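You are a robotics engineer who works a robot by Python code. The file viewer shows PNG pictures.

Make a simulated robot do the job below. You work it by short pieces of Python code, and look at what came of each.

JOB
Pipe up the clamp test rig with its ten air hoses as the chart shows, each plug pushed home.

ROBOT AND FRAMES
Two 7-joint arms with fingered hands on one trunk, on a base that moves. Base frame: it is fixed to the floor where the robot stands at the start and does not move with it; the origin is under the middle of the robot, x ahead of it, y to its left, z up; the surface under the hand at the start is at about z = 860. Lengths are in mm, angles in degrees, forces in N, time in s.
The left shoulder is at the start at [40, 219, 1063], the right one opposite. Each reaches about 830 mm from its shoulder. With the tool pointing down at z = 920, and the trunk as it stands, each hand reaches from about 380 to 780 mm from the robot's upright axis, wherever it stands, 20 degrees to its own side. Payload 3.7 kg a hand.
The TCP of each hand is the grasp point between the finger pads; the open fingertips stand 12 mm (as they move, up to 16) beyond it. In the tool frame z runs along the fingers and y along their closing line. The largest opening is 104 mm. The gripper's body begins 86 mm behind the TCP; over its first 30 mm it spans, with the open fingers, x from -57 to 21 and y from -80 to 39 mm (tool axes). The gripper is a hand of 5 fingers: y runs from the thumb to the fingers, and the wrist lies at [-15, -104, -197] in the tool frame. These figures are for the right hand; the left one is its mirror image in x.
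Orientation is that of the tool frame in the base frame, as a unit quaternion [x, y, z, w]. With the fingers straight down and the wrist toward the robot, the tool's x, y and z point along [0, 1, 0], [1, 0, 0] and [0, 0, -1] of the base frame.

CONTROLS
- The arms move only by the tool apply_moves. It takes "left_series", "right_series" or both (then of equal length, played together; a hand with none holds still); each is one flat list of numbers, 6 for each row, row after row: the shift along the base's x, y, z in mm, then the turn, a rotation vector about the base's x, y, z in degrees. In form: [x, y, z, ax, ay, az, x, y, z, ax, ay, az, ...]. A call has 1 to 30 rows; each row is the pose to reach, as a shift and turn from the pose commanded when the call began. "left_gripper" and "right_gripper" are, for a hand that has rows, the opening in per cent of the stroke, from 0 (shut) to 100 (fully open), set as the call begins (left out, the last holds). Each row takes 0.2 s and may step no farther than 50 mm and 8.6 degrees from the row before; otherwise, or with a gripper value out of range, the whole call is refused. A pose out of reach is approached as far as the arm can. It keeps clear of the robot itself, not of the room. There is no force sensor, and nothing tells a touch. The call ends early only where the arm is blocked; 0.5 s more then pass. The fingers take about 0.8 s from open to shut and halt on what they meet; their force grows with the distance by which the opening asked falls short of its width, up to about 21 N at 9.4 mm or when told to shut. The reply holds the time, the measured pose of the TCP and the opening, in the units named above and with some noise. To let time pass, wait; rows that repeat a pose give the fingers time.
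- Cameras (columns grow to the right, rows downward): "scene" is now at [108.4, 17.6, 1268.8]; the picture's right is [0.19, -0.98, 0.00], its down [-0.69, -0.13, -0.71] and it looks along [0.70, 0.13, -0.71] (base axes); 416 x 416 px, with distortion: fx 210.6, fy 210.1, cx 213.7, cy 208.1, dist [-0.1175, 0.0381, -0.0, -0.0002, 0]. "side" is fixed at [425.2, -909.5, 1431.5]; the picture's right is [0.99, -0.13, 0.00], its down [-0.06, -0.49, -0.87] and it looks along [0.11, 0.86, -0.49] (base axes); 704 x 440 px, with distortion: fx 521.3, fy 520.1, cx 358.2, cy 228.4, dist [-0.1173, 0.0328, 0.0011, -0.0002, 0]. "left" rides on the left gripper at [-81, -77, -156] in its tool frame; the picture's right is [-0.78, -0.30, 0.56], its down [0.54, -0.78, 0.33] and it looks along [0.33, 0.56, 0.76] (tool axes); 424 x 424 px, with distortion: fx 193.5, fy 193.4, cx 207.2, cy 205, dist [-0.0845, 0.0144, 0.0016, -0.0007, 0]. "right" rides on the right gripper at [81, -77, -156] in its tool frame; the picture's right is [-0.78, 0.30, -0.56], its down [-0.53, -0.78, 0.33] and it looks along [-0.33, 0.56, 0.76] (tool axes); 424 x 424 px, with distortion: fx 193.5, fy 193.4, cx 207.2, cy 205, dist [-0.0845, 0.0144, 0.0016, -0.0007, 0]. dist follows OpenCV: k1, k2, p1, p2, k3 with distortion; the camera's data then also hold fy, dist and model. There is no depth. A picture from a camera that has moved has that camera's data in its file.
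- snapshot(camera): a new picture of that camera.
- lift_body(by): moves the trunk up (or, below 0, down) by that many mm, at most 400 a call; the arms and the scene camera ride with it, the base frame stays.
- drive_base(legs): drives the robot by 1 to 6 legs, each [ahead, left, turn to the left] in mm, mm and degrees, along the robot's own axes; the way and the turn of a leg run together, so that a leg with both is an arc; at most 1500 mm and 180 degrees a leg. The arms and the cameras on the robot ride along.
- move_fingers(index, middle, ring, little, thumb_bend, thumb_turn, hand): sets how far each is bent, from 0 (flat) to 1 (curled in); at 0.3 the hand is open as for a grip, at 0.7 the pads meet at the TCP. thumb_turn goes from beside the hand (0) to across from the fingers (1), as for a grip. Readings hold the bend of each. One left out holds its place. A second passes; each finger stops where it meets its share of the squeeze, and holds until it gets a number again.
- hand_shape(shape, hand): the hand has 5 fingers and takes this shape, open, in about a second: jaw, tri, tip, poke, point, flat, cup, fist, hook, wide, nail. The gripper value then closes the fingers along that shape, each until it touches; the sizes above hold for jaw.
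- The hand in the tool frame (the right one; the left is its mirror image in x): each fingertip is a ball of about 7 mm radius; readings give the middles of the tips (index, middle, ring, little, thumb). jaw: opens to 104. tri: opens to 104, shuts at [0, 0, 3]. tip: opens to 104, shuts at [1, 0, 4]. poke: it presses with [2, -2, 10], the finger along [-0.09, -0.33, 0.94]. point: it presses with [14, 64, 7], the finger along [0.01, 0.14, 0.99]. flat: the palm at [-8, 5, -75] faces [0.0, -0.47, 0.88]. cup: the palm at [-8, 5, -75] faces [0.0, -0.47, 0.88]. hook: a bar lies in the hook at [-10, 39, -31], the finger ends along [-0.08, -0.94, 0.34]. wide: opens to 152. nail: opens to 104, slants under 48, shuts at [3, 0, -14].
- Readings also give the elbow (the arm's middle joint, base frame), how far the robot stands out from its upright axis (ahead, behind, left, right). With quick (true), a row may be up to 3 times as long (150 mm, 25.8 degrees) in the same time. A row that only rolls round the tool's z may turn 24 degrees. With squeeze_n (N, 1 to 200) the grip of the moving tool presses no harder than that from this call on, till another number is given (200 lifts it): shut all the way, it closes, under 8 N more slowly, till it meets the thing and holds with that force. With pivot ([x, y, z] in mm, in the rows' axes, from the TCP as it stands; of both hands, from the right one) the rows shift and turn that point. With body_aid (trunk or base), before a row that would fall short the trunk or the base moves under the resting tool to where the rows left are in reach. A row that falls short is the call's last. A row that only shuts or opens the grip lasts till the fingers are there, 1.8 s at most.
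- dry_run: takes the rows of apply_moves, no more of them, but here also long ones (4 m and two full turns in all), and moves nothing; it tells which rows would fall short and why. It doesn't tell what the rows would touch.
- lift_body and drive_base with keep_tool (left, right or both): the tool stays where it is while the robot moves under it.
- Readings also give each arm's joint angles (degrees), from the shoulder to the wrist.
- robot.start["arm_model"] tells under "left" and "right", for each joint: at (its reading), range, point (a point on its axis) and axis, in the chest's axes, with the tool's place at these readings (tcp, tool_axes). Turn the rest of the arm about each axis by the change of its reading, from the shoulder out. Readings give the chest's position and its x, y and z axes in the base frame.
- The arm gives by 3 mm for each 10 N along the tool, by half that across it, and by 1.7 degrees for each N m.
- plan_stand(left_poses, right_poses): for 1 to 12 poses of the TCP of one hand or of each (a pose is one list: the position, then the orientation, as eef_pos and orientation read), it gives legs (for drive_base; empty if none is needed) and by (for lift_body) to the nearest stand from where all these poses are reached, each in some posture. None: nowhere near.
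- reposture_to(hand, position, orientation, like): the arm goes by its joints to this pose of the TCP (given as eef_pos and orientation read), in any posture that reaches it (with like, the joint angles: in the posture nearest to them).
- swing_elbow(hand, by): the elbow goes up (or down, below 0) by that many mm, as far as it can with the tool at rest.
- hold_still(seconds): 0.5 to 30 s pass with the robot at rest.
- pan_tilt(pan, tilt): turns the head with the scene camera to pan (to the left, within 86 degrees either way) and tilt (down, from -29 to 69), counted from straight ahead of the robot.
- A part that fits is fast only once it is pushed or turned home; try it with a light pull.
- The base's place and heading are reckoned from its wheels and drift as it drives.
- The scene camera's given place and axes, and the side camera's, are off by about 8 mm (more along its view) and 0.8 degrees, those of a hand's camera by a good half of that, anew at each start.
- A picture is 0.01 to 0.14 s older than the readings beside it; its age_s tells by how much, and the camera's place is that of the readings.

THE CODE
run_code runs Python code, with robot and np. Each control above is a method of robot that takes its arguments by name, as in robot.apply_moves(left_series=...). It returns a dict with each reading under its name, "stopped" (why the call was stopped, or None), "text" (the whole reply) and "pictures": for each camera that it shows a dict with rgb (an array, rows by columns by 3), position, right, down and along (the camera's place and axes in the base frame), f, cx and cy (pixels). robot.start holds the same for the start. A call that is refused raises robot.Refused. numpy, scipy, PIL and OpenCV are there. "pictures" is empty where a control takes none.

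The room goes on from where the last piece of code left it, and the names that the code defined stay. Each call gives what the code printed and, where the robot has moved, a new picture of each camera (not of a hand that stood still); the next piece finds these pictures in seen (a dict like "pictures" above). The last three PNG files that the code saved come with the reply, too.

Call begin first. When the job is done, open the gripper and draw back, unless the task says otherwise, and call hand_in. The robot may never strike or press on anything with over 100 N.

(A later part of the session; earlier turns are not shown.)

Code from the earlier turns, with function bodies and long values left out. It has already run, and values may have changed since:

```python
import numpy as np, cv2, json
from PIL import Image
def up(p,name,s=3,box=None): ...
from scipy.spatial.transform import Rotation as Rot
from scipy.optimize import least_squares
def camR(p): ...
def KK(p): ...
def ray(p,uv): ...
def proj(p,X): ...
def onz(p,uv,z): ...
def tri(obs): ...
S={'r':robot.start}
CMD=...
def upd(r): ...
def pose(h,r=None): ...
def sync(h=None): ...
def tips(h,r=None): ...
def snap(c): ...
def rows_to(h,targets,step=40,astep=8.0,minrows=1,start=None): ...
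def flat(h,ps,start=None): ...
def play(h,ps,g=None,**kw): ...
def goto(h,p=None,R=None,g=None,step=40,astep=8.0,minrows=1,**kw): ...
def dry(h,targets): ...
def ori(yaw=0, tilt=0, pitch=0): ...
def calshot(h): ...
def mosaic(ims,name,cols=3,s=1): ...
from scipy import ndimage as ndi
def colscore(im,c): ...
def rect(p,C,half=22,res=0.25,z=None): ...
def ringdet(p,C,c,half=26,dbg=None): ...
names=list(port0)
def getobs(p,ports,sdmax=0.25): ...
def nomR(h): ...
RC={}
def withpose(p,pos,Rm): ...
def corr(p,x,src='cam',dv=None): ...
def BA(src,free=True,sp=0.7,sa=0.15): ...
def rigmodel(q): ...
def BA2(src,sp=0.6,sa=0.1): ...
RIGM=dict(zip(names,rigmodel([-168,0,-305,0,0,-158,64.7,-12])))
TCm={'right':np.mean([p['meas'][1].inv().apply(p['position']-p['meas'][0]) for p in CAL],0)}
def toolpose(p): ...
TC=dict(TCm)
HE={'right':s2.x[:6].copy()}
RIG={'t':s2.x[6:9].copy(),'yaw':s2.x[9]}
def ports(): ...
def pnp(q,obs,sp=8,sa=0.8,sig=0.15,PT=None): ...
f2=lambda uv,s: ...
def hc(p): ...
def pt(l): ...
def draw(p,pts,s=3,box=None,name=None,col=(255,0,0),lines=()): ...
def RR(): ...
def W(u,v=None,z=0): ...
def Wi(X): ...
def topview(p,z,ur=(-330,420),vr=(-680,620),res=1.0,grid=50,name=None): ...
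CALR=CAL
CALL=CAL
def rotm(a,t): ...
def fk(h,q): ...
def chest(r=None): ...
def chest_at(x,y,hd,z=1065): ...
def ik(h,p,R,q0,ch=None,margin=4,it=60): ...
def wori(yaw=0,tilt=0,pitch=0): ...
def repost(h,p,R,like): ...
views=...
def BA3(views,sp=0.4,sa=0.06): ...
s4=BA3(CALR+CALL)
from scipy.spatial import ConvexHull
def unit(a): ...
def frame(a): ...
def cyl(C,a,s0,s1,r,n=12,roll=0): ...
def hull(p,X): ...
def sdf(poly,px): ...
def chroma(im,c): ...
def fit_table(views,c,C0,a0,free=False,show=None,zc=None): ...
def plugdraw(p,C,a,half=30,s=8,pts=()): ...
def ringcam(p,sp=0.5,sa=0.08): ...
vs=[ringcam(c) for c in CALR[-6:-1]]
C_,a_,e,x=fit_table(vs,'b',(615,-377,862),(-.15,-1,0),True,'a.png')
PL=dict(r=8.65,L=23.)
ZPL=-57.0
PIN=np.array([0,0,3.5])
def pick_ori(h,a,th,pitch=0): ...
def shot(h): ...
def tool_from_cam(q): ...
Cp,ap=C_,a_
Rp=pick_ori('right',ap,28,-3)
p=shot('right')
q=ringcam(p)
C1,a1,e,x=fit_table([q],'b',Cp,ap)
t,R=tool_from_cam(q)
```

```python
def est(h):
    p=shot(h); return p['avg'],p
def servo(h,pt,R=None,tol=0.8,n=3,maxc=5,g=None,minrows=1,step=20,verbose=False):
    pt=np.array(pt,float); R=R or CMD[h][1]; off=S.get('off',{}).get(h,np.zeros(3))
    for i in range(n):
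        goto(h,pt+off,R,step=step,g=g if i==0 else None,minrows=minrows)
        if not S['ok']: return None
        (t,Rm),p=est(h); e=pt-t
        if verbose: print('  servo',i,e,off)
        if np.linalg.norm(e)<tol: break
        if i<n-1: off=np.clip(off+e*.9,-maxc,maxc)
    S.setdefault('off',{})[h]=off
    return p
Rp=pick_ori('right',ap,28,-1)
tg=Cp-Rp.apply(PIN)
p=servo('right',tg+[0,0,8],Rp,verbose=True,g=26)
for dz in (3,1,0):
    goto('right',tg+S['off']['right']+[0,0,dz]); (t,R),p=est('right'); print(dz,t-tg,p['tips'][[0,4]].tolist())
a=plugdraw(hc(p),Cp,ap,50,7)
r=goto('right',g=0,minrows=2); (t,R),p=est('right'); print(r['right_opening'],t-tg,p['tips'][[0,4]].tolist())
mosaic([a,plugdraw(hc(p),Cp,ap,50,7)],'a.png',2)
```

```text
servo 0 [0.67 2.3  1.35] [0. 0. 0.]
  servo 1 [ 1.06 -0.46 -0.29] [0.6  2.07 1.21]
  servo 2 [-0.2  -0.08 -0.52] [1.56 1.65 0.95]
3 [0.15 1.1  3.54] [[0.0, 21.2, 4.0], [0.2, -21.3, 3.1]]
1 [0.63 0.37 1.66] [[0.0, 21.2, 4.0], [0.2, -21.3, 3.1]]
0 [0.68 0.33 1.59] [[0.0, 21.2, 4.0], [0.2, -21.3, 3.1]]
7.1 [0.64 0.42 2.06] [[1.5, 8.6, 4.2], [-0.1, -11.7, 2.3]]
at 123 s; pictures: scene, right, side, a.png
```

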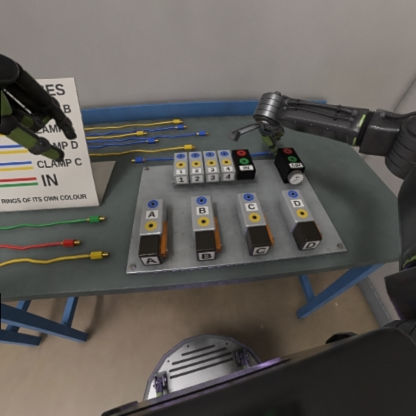

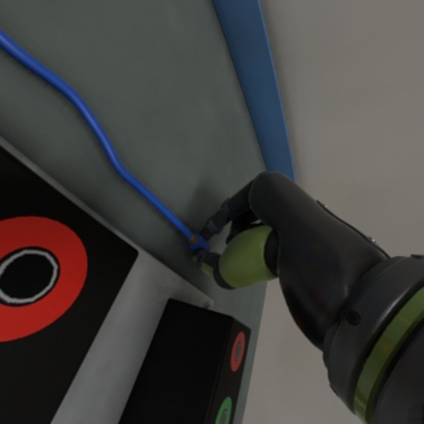

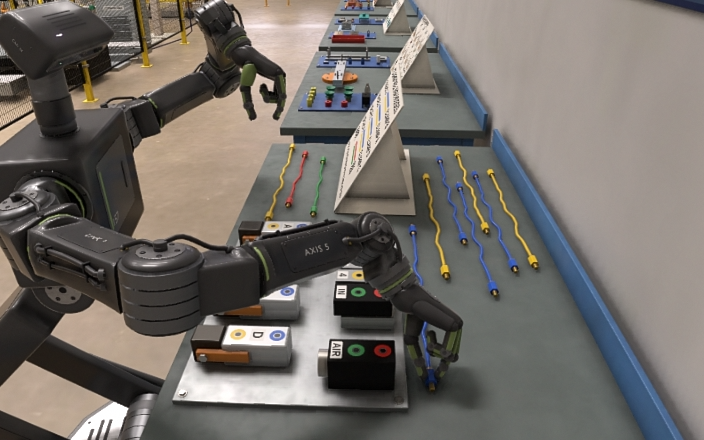

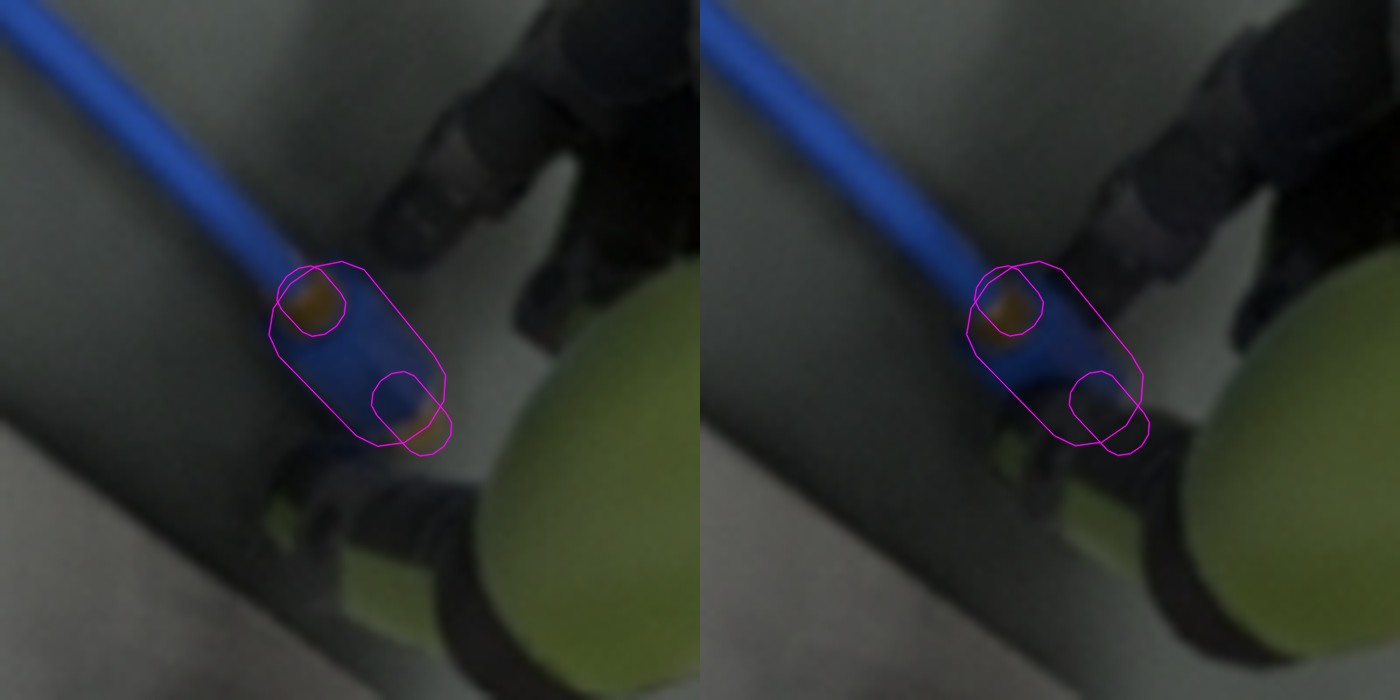

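```python
def sidecam(): return corr(snap('side'),HE['side'])
def scenecam(): return corr(snap('scene'),HE['scene'])
def crop(p,X,half=40,s=8,pts=()):
    u=proj(p,X)[0]; return draw(p,pts,s,(int(u[0])-half,int(u[1])-half,int(u[0])+half,int(u[1])+half))
a=crop(sidecam(),Cp,30,10)
r=goto('right',CMD['right'][0]+[0,0,25],step=8); print(r['right_opening'],tips('right')[[0,4]].tolist())
p=hc(shot('right'))
mosaic([a,crop(sidecam(),Cp+[0,0,15],30,10),crop(p,pose('right')[0],30,10)],'a.png',3)
```

```text
7.1 [[0.7, 9.0, 3.7], [0.6, -12.0, 3.1]]
at 124 s; pictures: scene, right, side, a.png
```

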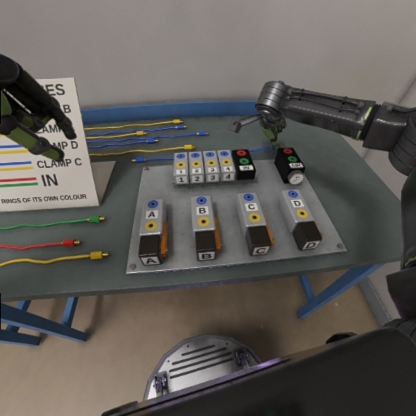

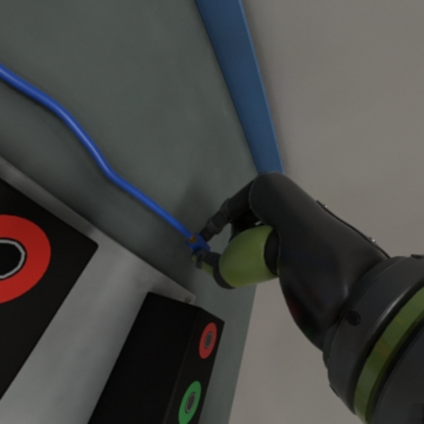

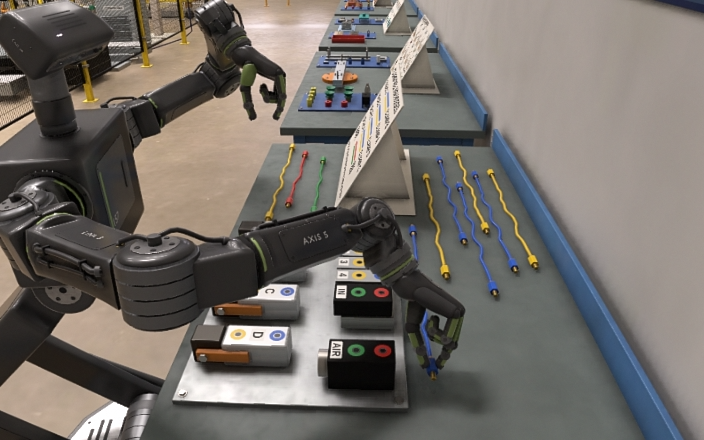

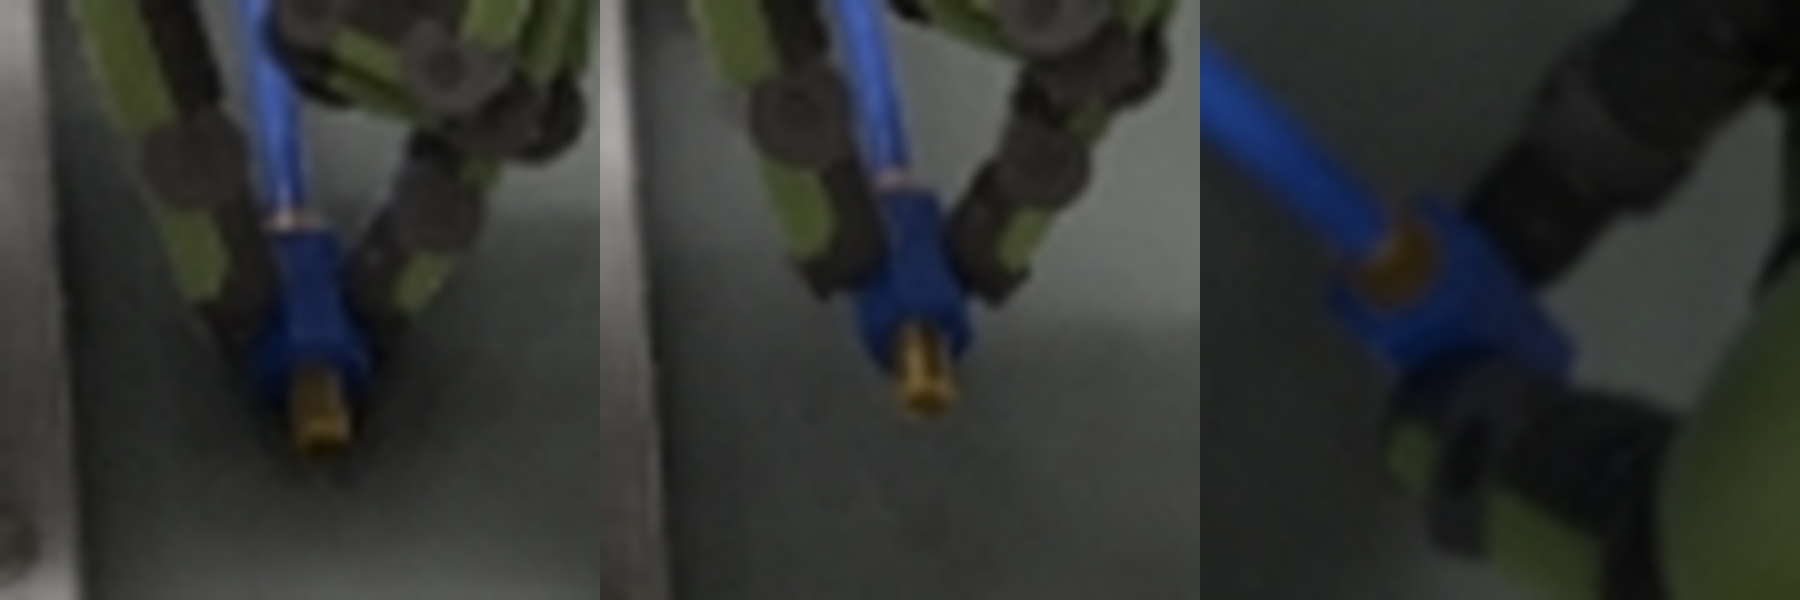

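```python
goto('right',W(100,-290,60),step=25)
a=sidecam()['rgb']
r=goto('right',W(120,-250,90),wori(0,62),astep=6); print(r['right_opening'],tips('right')[[0,4]].tolist(),r['right_joint angles'])
upd(robot.hold_still(seconds=1))
up(sidecam(),'a.png',3,(250,120,600,440)); up(scenecam(),'b.png',5,(100,60,380,260))
```

```text
0.0 [[2.0, 1.9, 4.0], [-2.2, -4.7, 2.2]] [81.0, 52.0, -64.3, 50.6, 127.1, -54.7, 14.3]
at 130 s; pictures: scene, right, side, a.png, b.png
```

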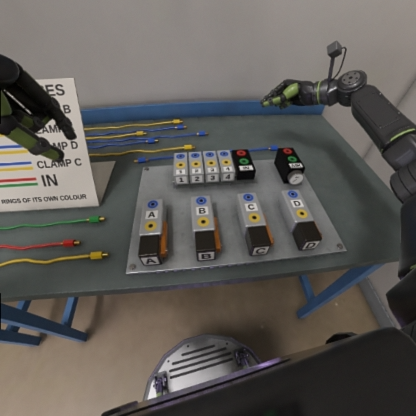

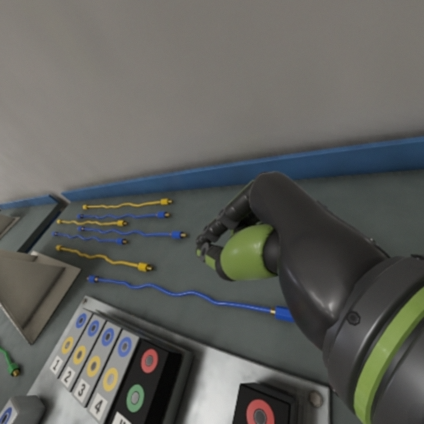

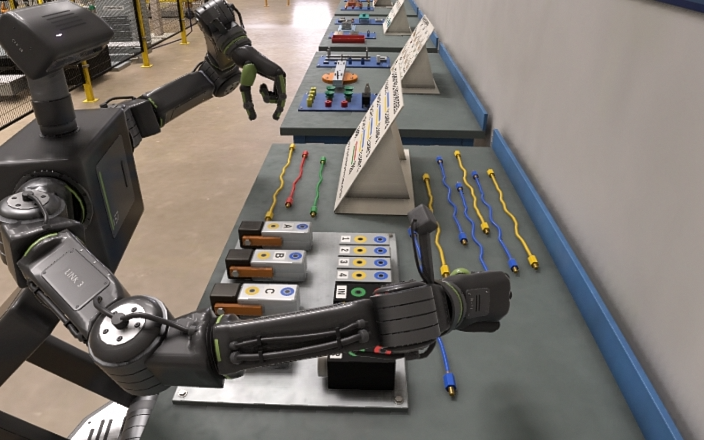

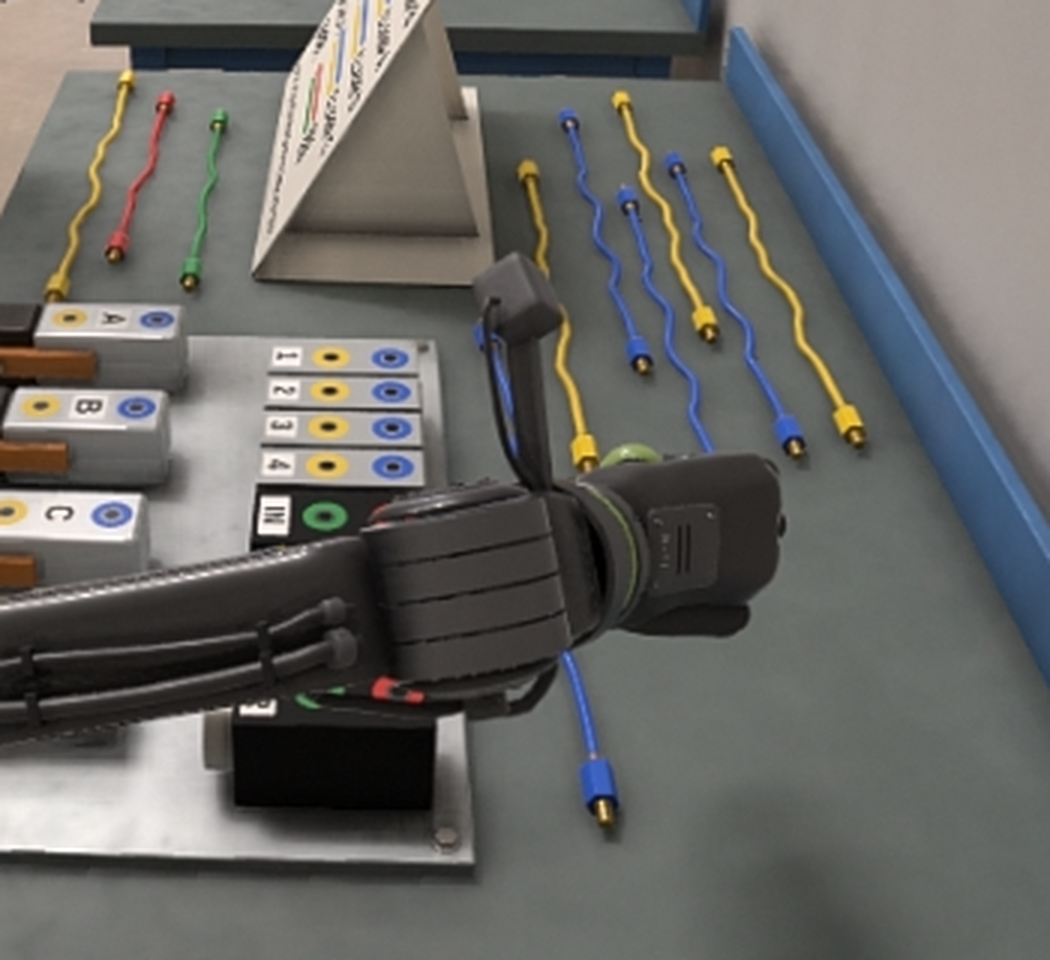

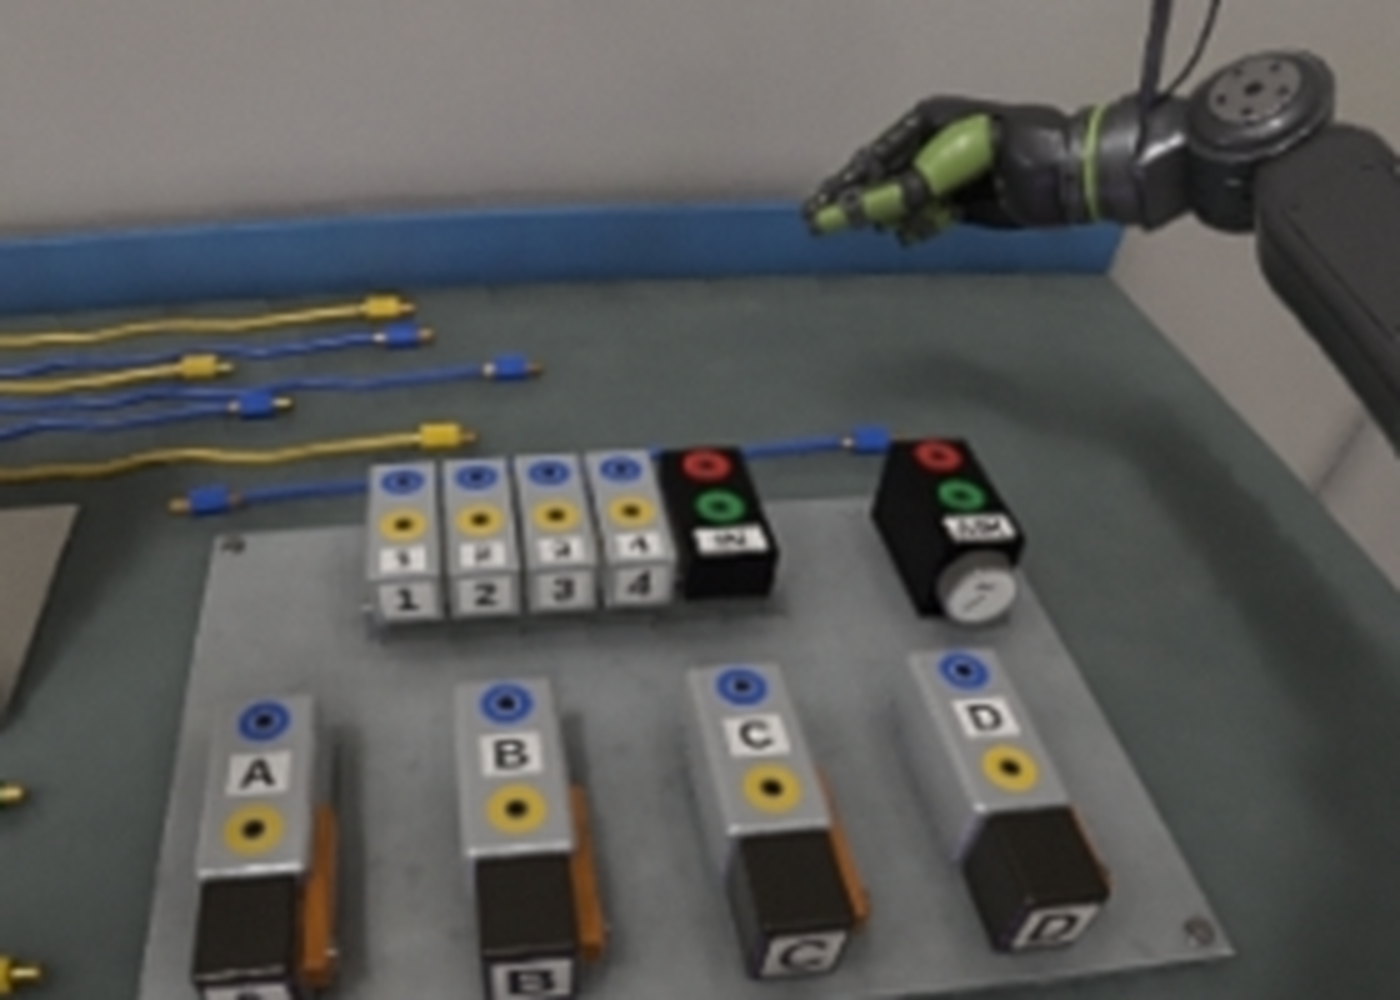

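```python
def find_plug(p,c,Xg,rad=25):
    # blob of body colour nearest to the guess, on the table plane (top view); returns centre and axis (sign not set)
    res=1.0; g=Wi(Xg); ur=(g[0]-60,g[0]+60); vr=(g[1]-60,g[1]+60)
    us=np.arange(ur[1],ur[0],-res);vs=np.arange(vr[1],vr[0],-res);U,V=np.meshgrid(us,vs,indexing='ij')
    X=W(np.c_[U.ravel(),V.ravel(),np.full(U.size,ZPL)]); uv=proj(p,X).reshape(*U.shape,2).astype(np.float32)
    s=cv2.remap(chroma(p['rgb'],c),uv[...,0],uv[...,1],cv2.INTER_LINEAR); m=s>np.percentile(s,99)*.45
    dt=ndi.distance_transform_edt(m); dt=ndi.gaussian_filter(dt,2); dt[np.hypot(U-g[0],V-g[1])>rad]=0
    i,j=np.unravel_index(dt.argmax(),dt.shape); return W(U[i,j],V[i,j],ZPL)
sC=sidecam(); Cg=onz(sC,(250+597/3,120+780/3),W(0,0,ZPL)[2]); Cg=find_plug(sC,'b',Cg)
Cp,ap,e,x=fit_table([sC],'b',Cg,RR().apply([0,-1,0])); print(Wi(Cp),RR().inv().apply(ap),e)
def approach(h,c,Cp,ap,th,pitch=0,g=26,along=0,hover=110,show=None):
    Rp=pick_ori(h,ap,th,pitch)
    goto(h,Cp+[0,0,hover],Rp,g=g)
    if not S['ok']: return
    goto(h,Cp-Rp.apply(PIN)+[0,0,30],Rp,step=25)
    if not S['ok']: return
    p=shot(h); q=hc(p); Cg=find_plug(q,c,Cp,14); C1,a1,e,x=fit_table([q],c,Cg,ap)
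    print('refit',(C1-Cp).round(1),np.degrees(np.arcsin(np.cross(ap,a1)[2])).round(1),round(e,3))
    S.setdefault('off',{})[h]=np.clip(CMD[h][0]-p['avg'][0],-3,3)
    S['img']=plugdraw(q,C1,a1,40,7)
    return C1,a1
C1,a1=approach('right','b',Cp,ap,28); a1=unit(a1+ap); Rp=pick_ori('right',a1,28); tg=C1-Rp.apply(PIN)
p=servo('right',tg+[0,0,6],Rp,verbose=True)
for dz in (2,0,-2,-4):
    goto('right',tg+S['off']['right']+[0,0,dz]); (t,R),p=est('right'); print(dz,t-tg,p['tips'][[0,4]].tolist())
a=crop(sidecam(),C1,25,12)
r=goto('right',g=0,minrows=4,squeeze_n=10); (t,R),p=est('right'); print(r['right_opening'],t-tg,p['tips'][[0,4]].tolist())
b=crop(sidecam(),C1,25,12)
r=goto('right',CMD['right'][0]+[0,0,25],step=8); print(r['right_opening'],tips('right')[[0,4]].tolist())
for i in range(3): r=upd(robot.hold_still(seconds=2)); print(r['right_opening'],tips('right')[[0,4]].tolist())
mosaic([a,b,crop(sidecam(),C1+[0,0,20],25,12)],'a.png',3)
```

```text
[ 101.   -307.27  -57.  ] [-0.02 -1.    0.  ] 0.07735948180904205
refit [-0.5  0.6  0. ] 1.7 0.109
  servo 0 [-1.39  1.   -0.53] [1.17 0.65 0.49]
  servo 1 [ 0.5   0.   -0.41] [-0.09  1.55  0.01]
2 [-0.01  0.6   1.87] [[0.4, 20.2, 4.0], [0.2, -22.0, 2.7]]
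0 [-0.01  0.28  0.94] [[0.4, 20.2, 4.0], [0.2, -22.0, 2.7]]
-2 [-0.49  0.23 -0.7 ] [[0.4, 20.2, 4.0], [0.2, -22.0, 2.7]]
-4 [-0.58  0.68 -1.1 ] [[0.4, 20.2, 4.0], [-0.3, -21.7, 1.9]]
10.8 [ 0.78  0.2  -1.12] [[0.8, 13.9, 4.4], [0.9, -12.5, 3.5]]
8.8 [[-0.3, 14.0, 5.5], [0.2, -13.2, 3.7]]
8.8 [[-0.3, 14.0, 5.5], [0.2, -13.2, 3.7]]
8.8 [[-0.3, 14.0, 5.5], [-0.2, -13.4, 3.4]]
8.7 [[-0.3, 14.0, 5.5], [0.5, -13.2, 3.8]]
at 148 s; pictures: scene, right, side, a.png
```

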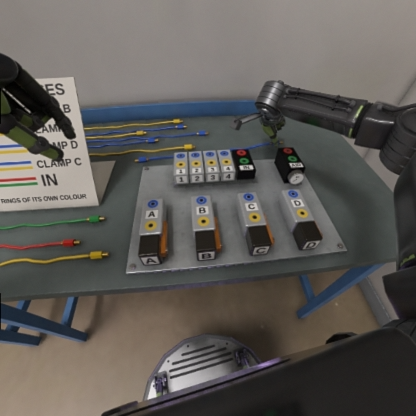

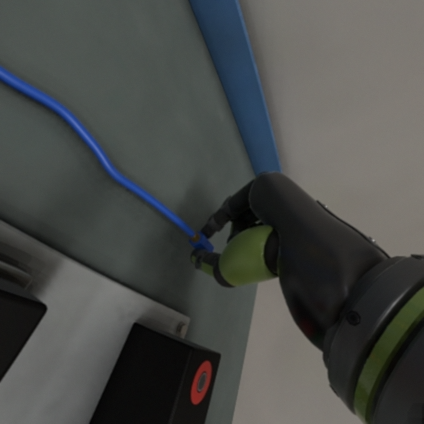

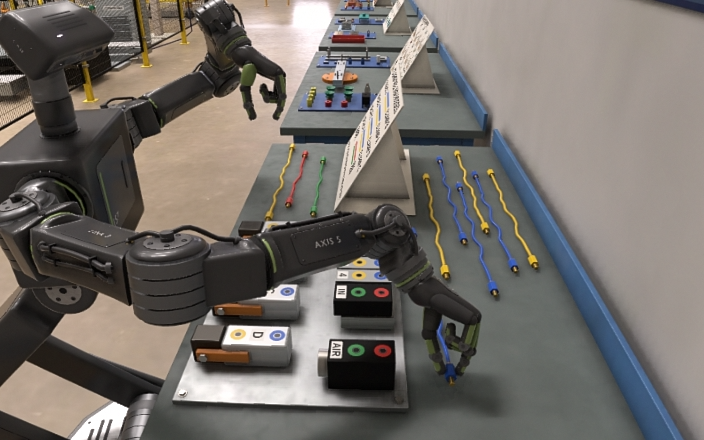

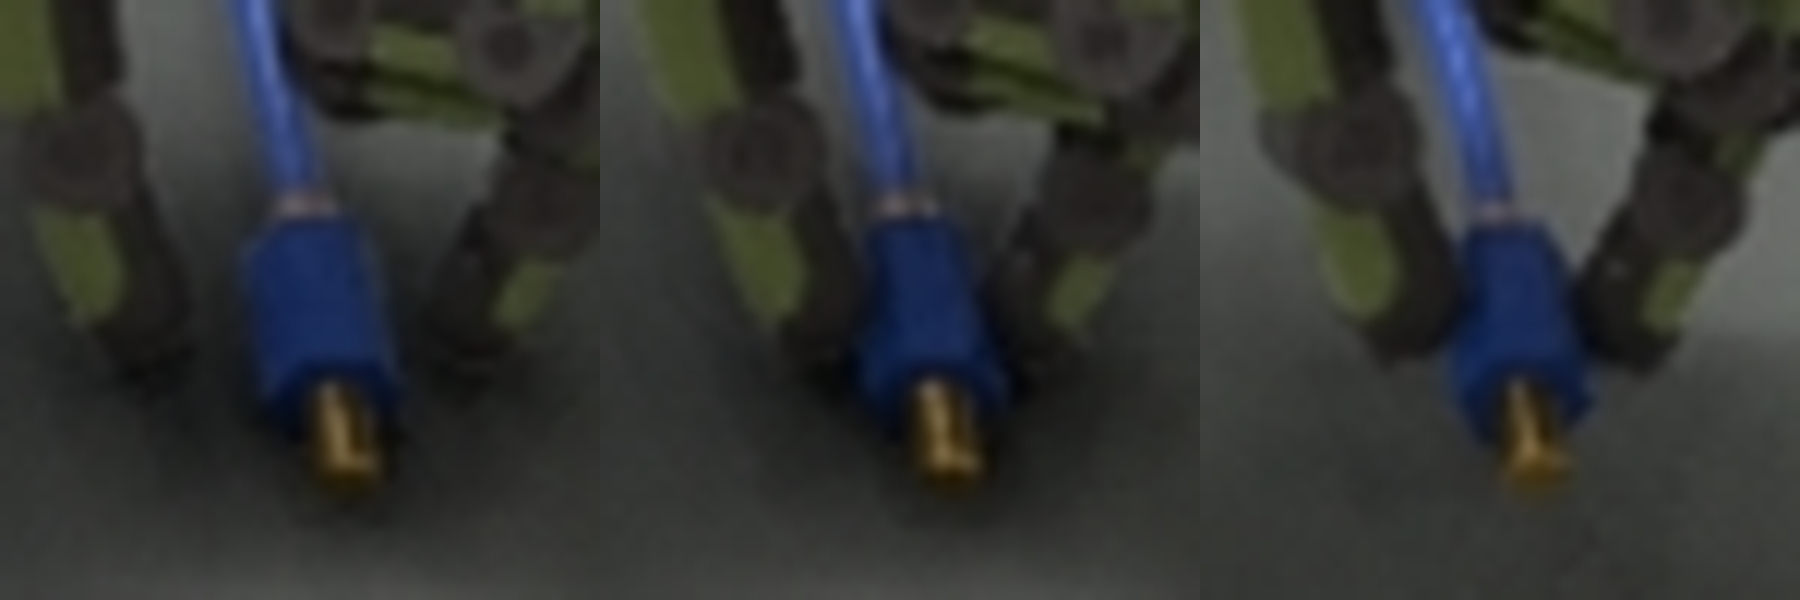

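```python
def grip(h):
    T=tips(h); return f"open {S['r'][h+'_opening']} d {np.linalg.norm(T[0]-T[4]):.1f} mid {((T[0]+T[4])/2).round(1)} dif {(T[0]-T[4]).round(1)}"
ims=[];ims2=[]
for pp,R in [(W(105,-300,10),None),(W(110,-290,60),None),(W(110,-280,70),wori(0,0)),(W(110,-270,80),wori(0,25)),(W(110,-260,90),wori(0,45)),(W(110,-250,90),wori(0,60))]:
    goto('right',pp,R,step=15,astep=4); print(grip('right'))
    ims.append(crop(hc(shot('right')),pose('right')[0],40,5)); ims2.append(crop(scenecam(),pose('right')[0]+[0,70,-20],70,3))
mosaic(ims,'a.png',3); mosaic(ims2,'b.png',3)
up(snap('left'),'c.png',5,(150,60,400,240))
```

```text
open 8.7 d 27.6 mid [0.6 0.3 4. ] dif [-1.8 27.4  2.9]
open 8.2 d 12.9 mid [1.3 0.5 2.2] dif [ 0.2 12.9  0.8]
open 0.0 d 11.7 mid [-0.4 -0.5  3.2] dif [ 4.7 10.6  1.7]
open 0.0 d 10.0 mid [-0.7 -0.5  2. ] dif [ 9.8 -0.8  2. ]
open 0.0 d 9.6 mid [-2.1 -2.   2.2] dif [ 9.6 -0.4 -0.7]
open 0.0 d 9.9 mid [-2.  -1.6  2.8] dif [9.9 0.5 0.7]
at 160 s; pictures: scene, right, side, a.png, b.png, c.png
```

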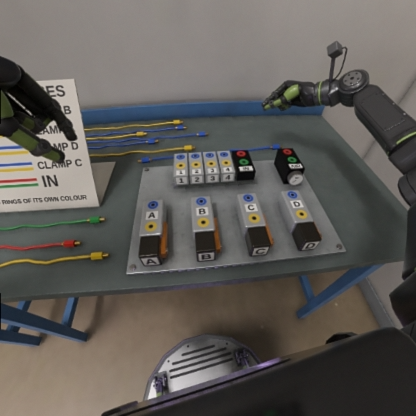

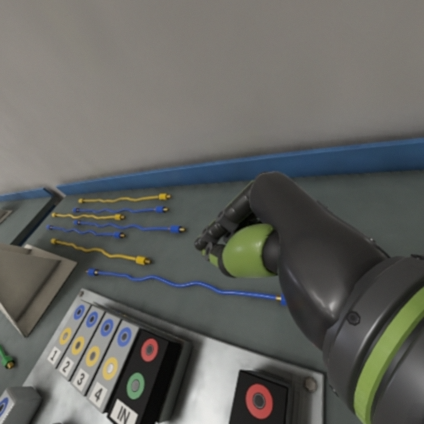

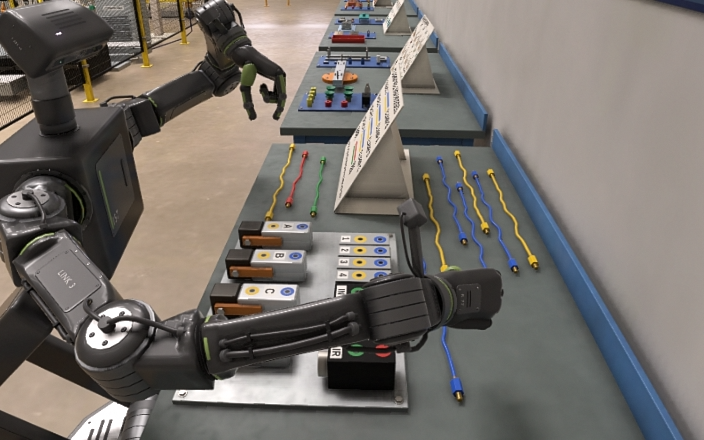

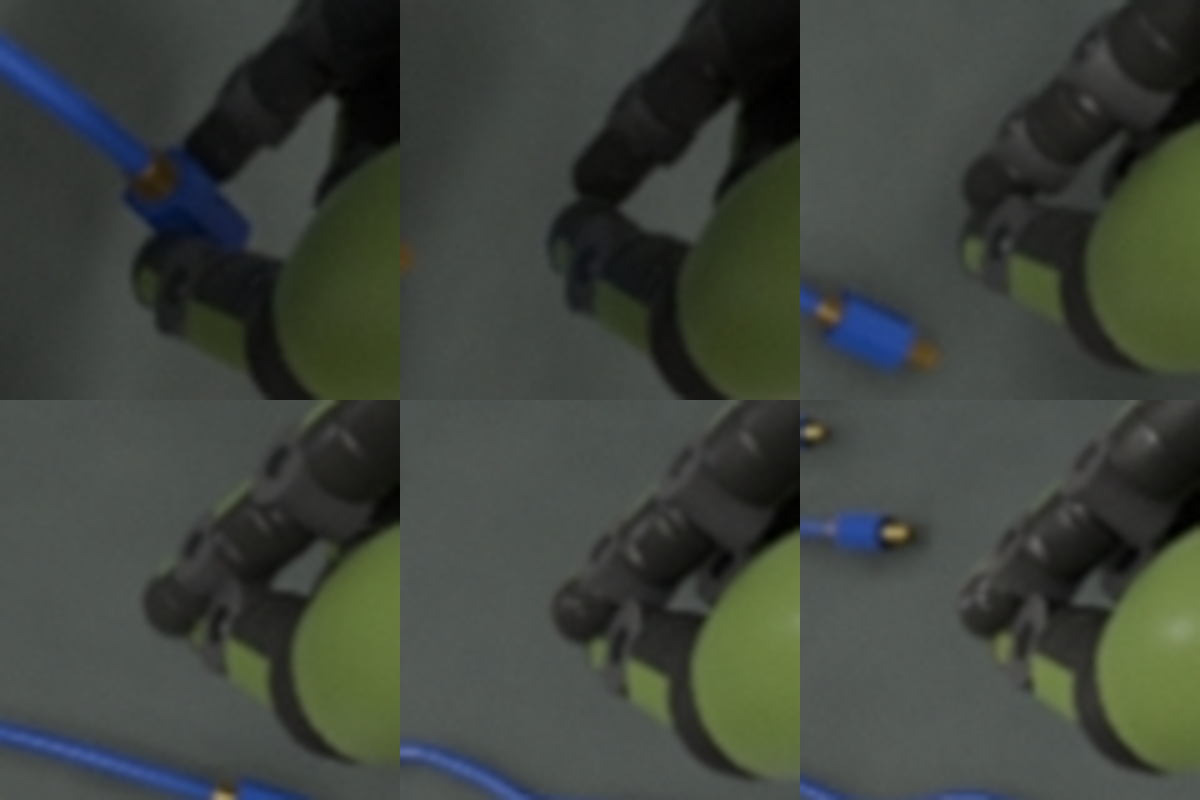

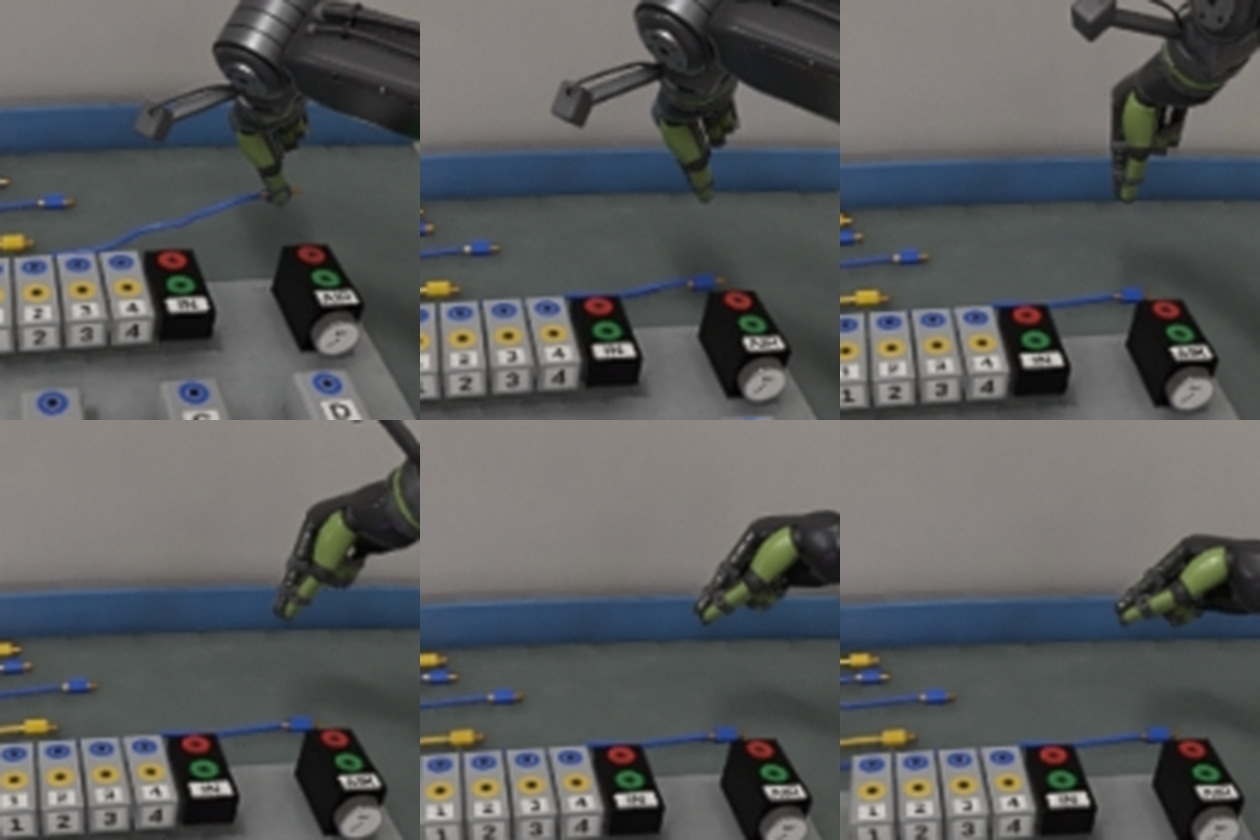

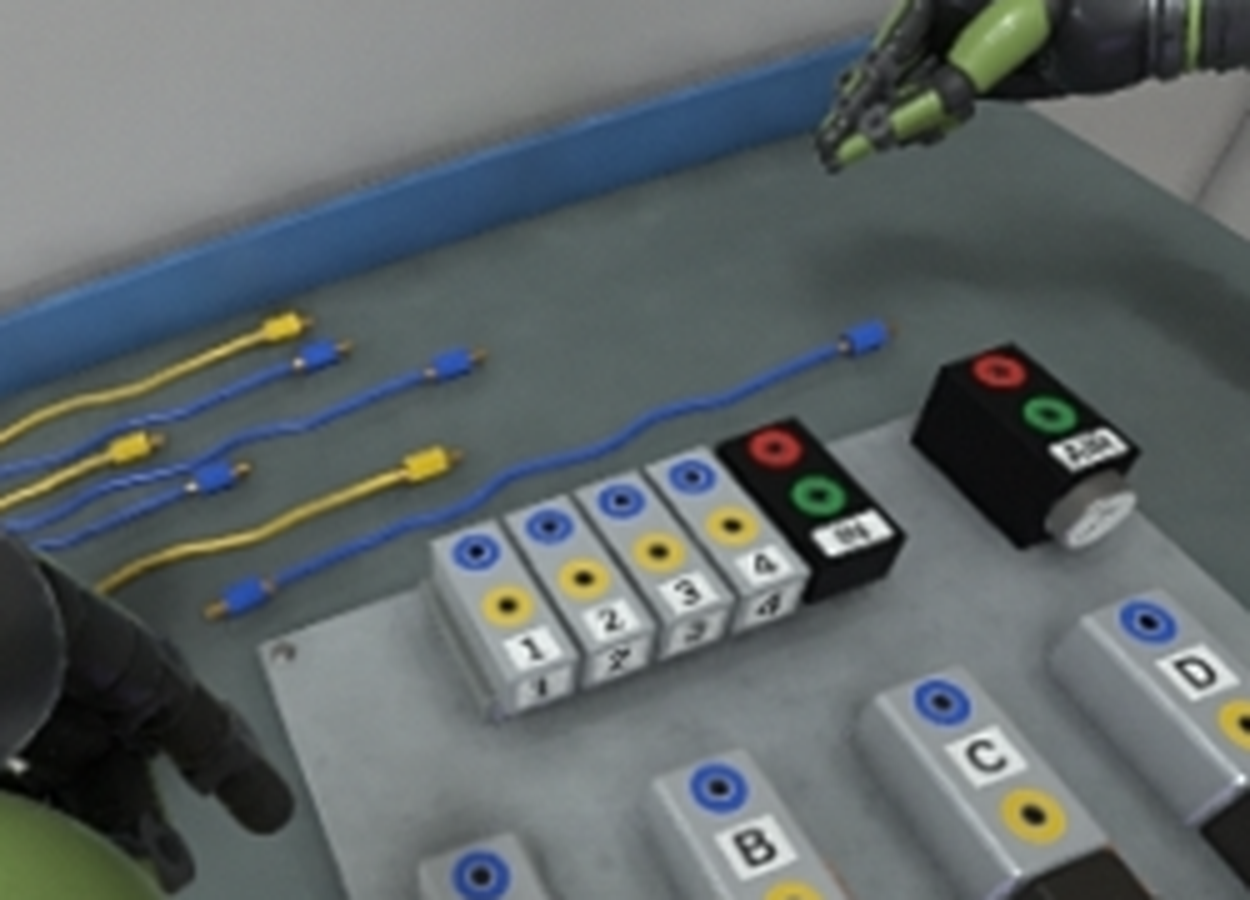

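```python
goto('right',W(110,-330,80),wori(0,0))
upd(robot.hand_shape(shape='tri',hand='right'))
sC=sidecam(); Cg=find_plug(sC,'b',W(115,-315,ZPL))
Cp,ap,e,x=fit_table([sC],'b',Cg,RR().apply([0,-1,0])); print(Wi(Cp),RR().inv().apply(ap),e)
C1,a1=approach('right','b',Cp,ap,0); a1=unit(a1+ap); Rp=pick_ori('right',a1,0); tg=C1-Rp.apply(PIN)
p=servo('right',tg+[0,0,6],Rp,verbose=True)
for dz in (2,0,-2,-4):
    goto('right',tg+S['off']['right']+[0,0,dz]); (t,R),p=est('right'); print(dz,t-tg,p['tips'][[0,1,4]].tolist())
a=crop(sidecam(),C1,25,12)
r=goto('right',g=0,minrows=4,squeeze_n=14); (t,R),p=est('right'); print(r['right_opening'],t-tg,p['tips'][[0,1,4]].tolist())
b=crop(sidecam(),C1,25,12)
ims=[]
for i in range(6):
    r=goto('right',CMD['right'][0]+[0,0,20],step=10); print(r['right_opening'],tips('right')[[0,1,4]].tolist())
    ims.append(crop(hc(shot('right')),pose('right')[0],40,5))
    if r['right_opening']<4: break
mosaic([a,b,crop(sidecam(),pose('right')[0],25,12)],'a.png',3); mosaic(ims,'b.png',3)
up(scenecam(),'c.png',5,(100,60,380,260))
```

```text
[ 110.37 -317.74  -57.  ] [ 0.01 -1.    0.  ] 0.07803376147038098
refit [-1.9  1.3  0. ] 2.0 0.098
  servo 0 [-1.14 -0.72  1.39] [1.28 1.66 0.09]
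  servo 1 [ 0.55  0.83 -0.33] [0.26 1.   1.35]
  servo 2 [-0.67 -1.16 -0.19] [0.75 1.75 1.05]
2 [-0.04  0.96  2.01] [[9.2, 21.2, 4.3], [-9.2, 19.7, 3.5], [-0.1, -20.9, 3.1]]
0 [-0.21  0.99  0.38] [[9.2, 21.2, 4.3], [-9.2, 19.7, 3.5], [-0.1, -20.9, 3.1]]
-2 [ 0.52  0.9  -1.3 ] [[9.2, 21.2, 4.3], [-9.2, 19.7, 3.5], [-0.1, -20.9, 3.1]]
-4 [ 0.1   2.15 -1.76] [[9.2, 21.2, 4.3], [-9.2, 19.7, 3.5], [-0.1, -20.9, 3.1]]
14.6 [-0.11  2.04 -1.86] [[7.7, 11.9, 3.2], [-8.1, 11.8, 3.0], [0.3, -14.5, 2.1]]
11.3 [[7.7, 11.9, 3.2], [-9.4, 12.2, 4.2], [0.3, -14.3, 2.9]]
11.3 [[7.7, 11.9, 3.2], [-9.4, 12.2, 4.2], [0.3, -14.3, 2.9]]
11.3 [[7.7, 11.9, 3.2], [-9.4, 12.2, 4.2], [0.3, -14.3, 2.9]]
11.3 [[7.7, 11.9, 3.2], [-9.4, 12.2, 4.2], [0.3, -14.3, 2.9]]
12.1 [[7.7, 11.9, 3.2], [-9.4, 12.2, 4.2], [0.0, -14.6, 1.9]]
12.1 [[7.7, 11.9, 3.2], [-9.4, 12.2, 4.2], [0.0, -14.6, 1.9]]
at 178 s; pictures: scene, right, side, a.png, b.png, c.png
```

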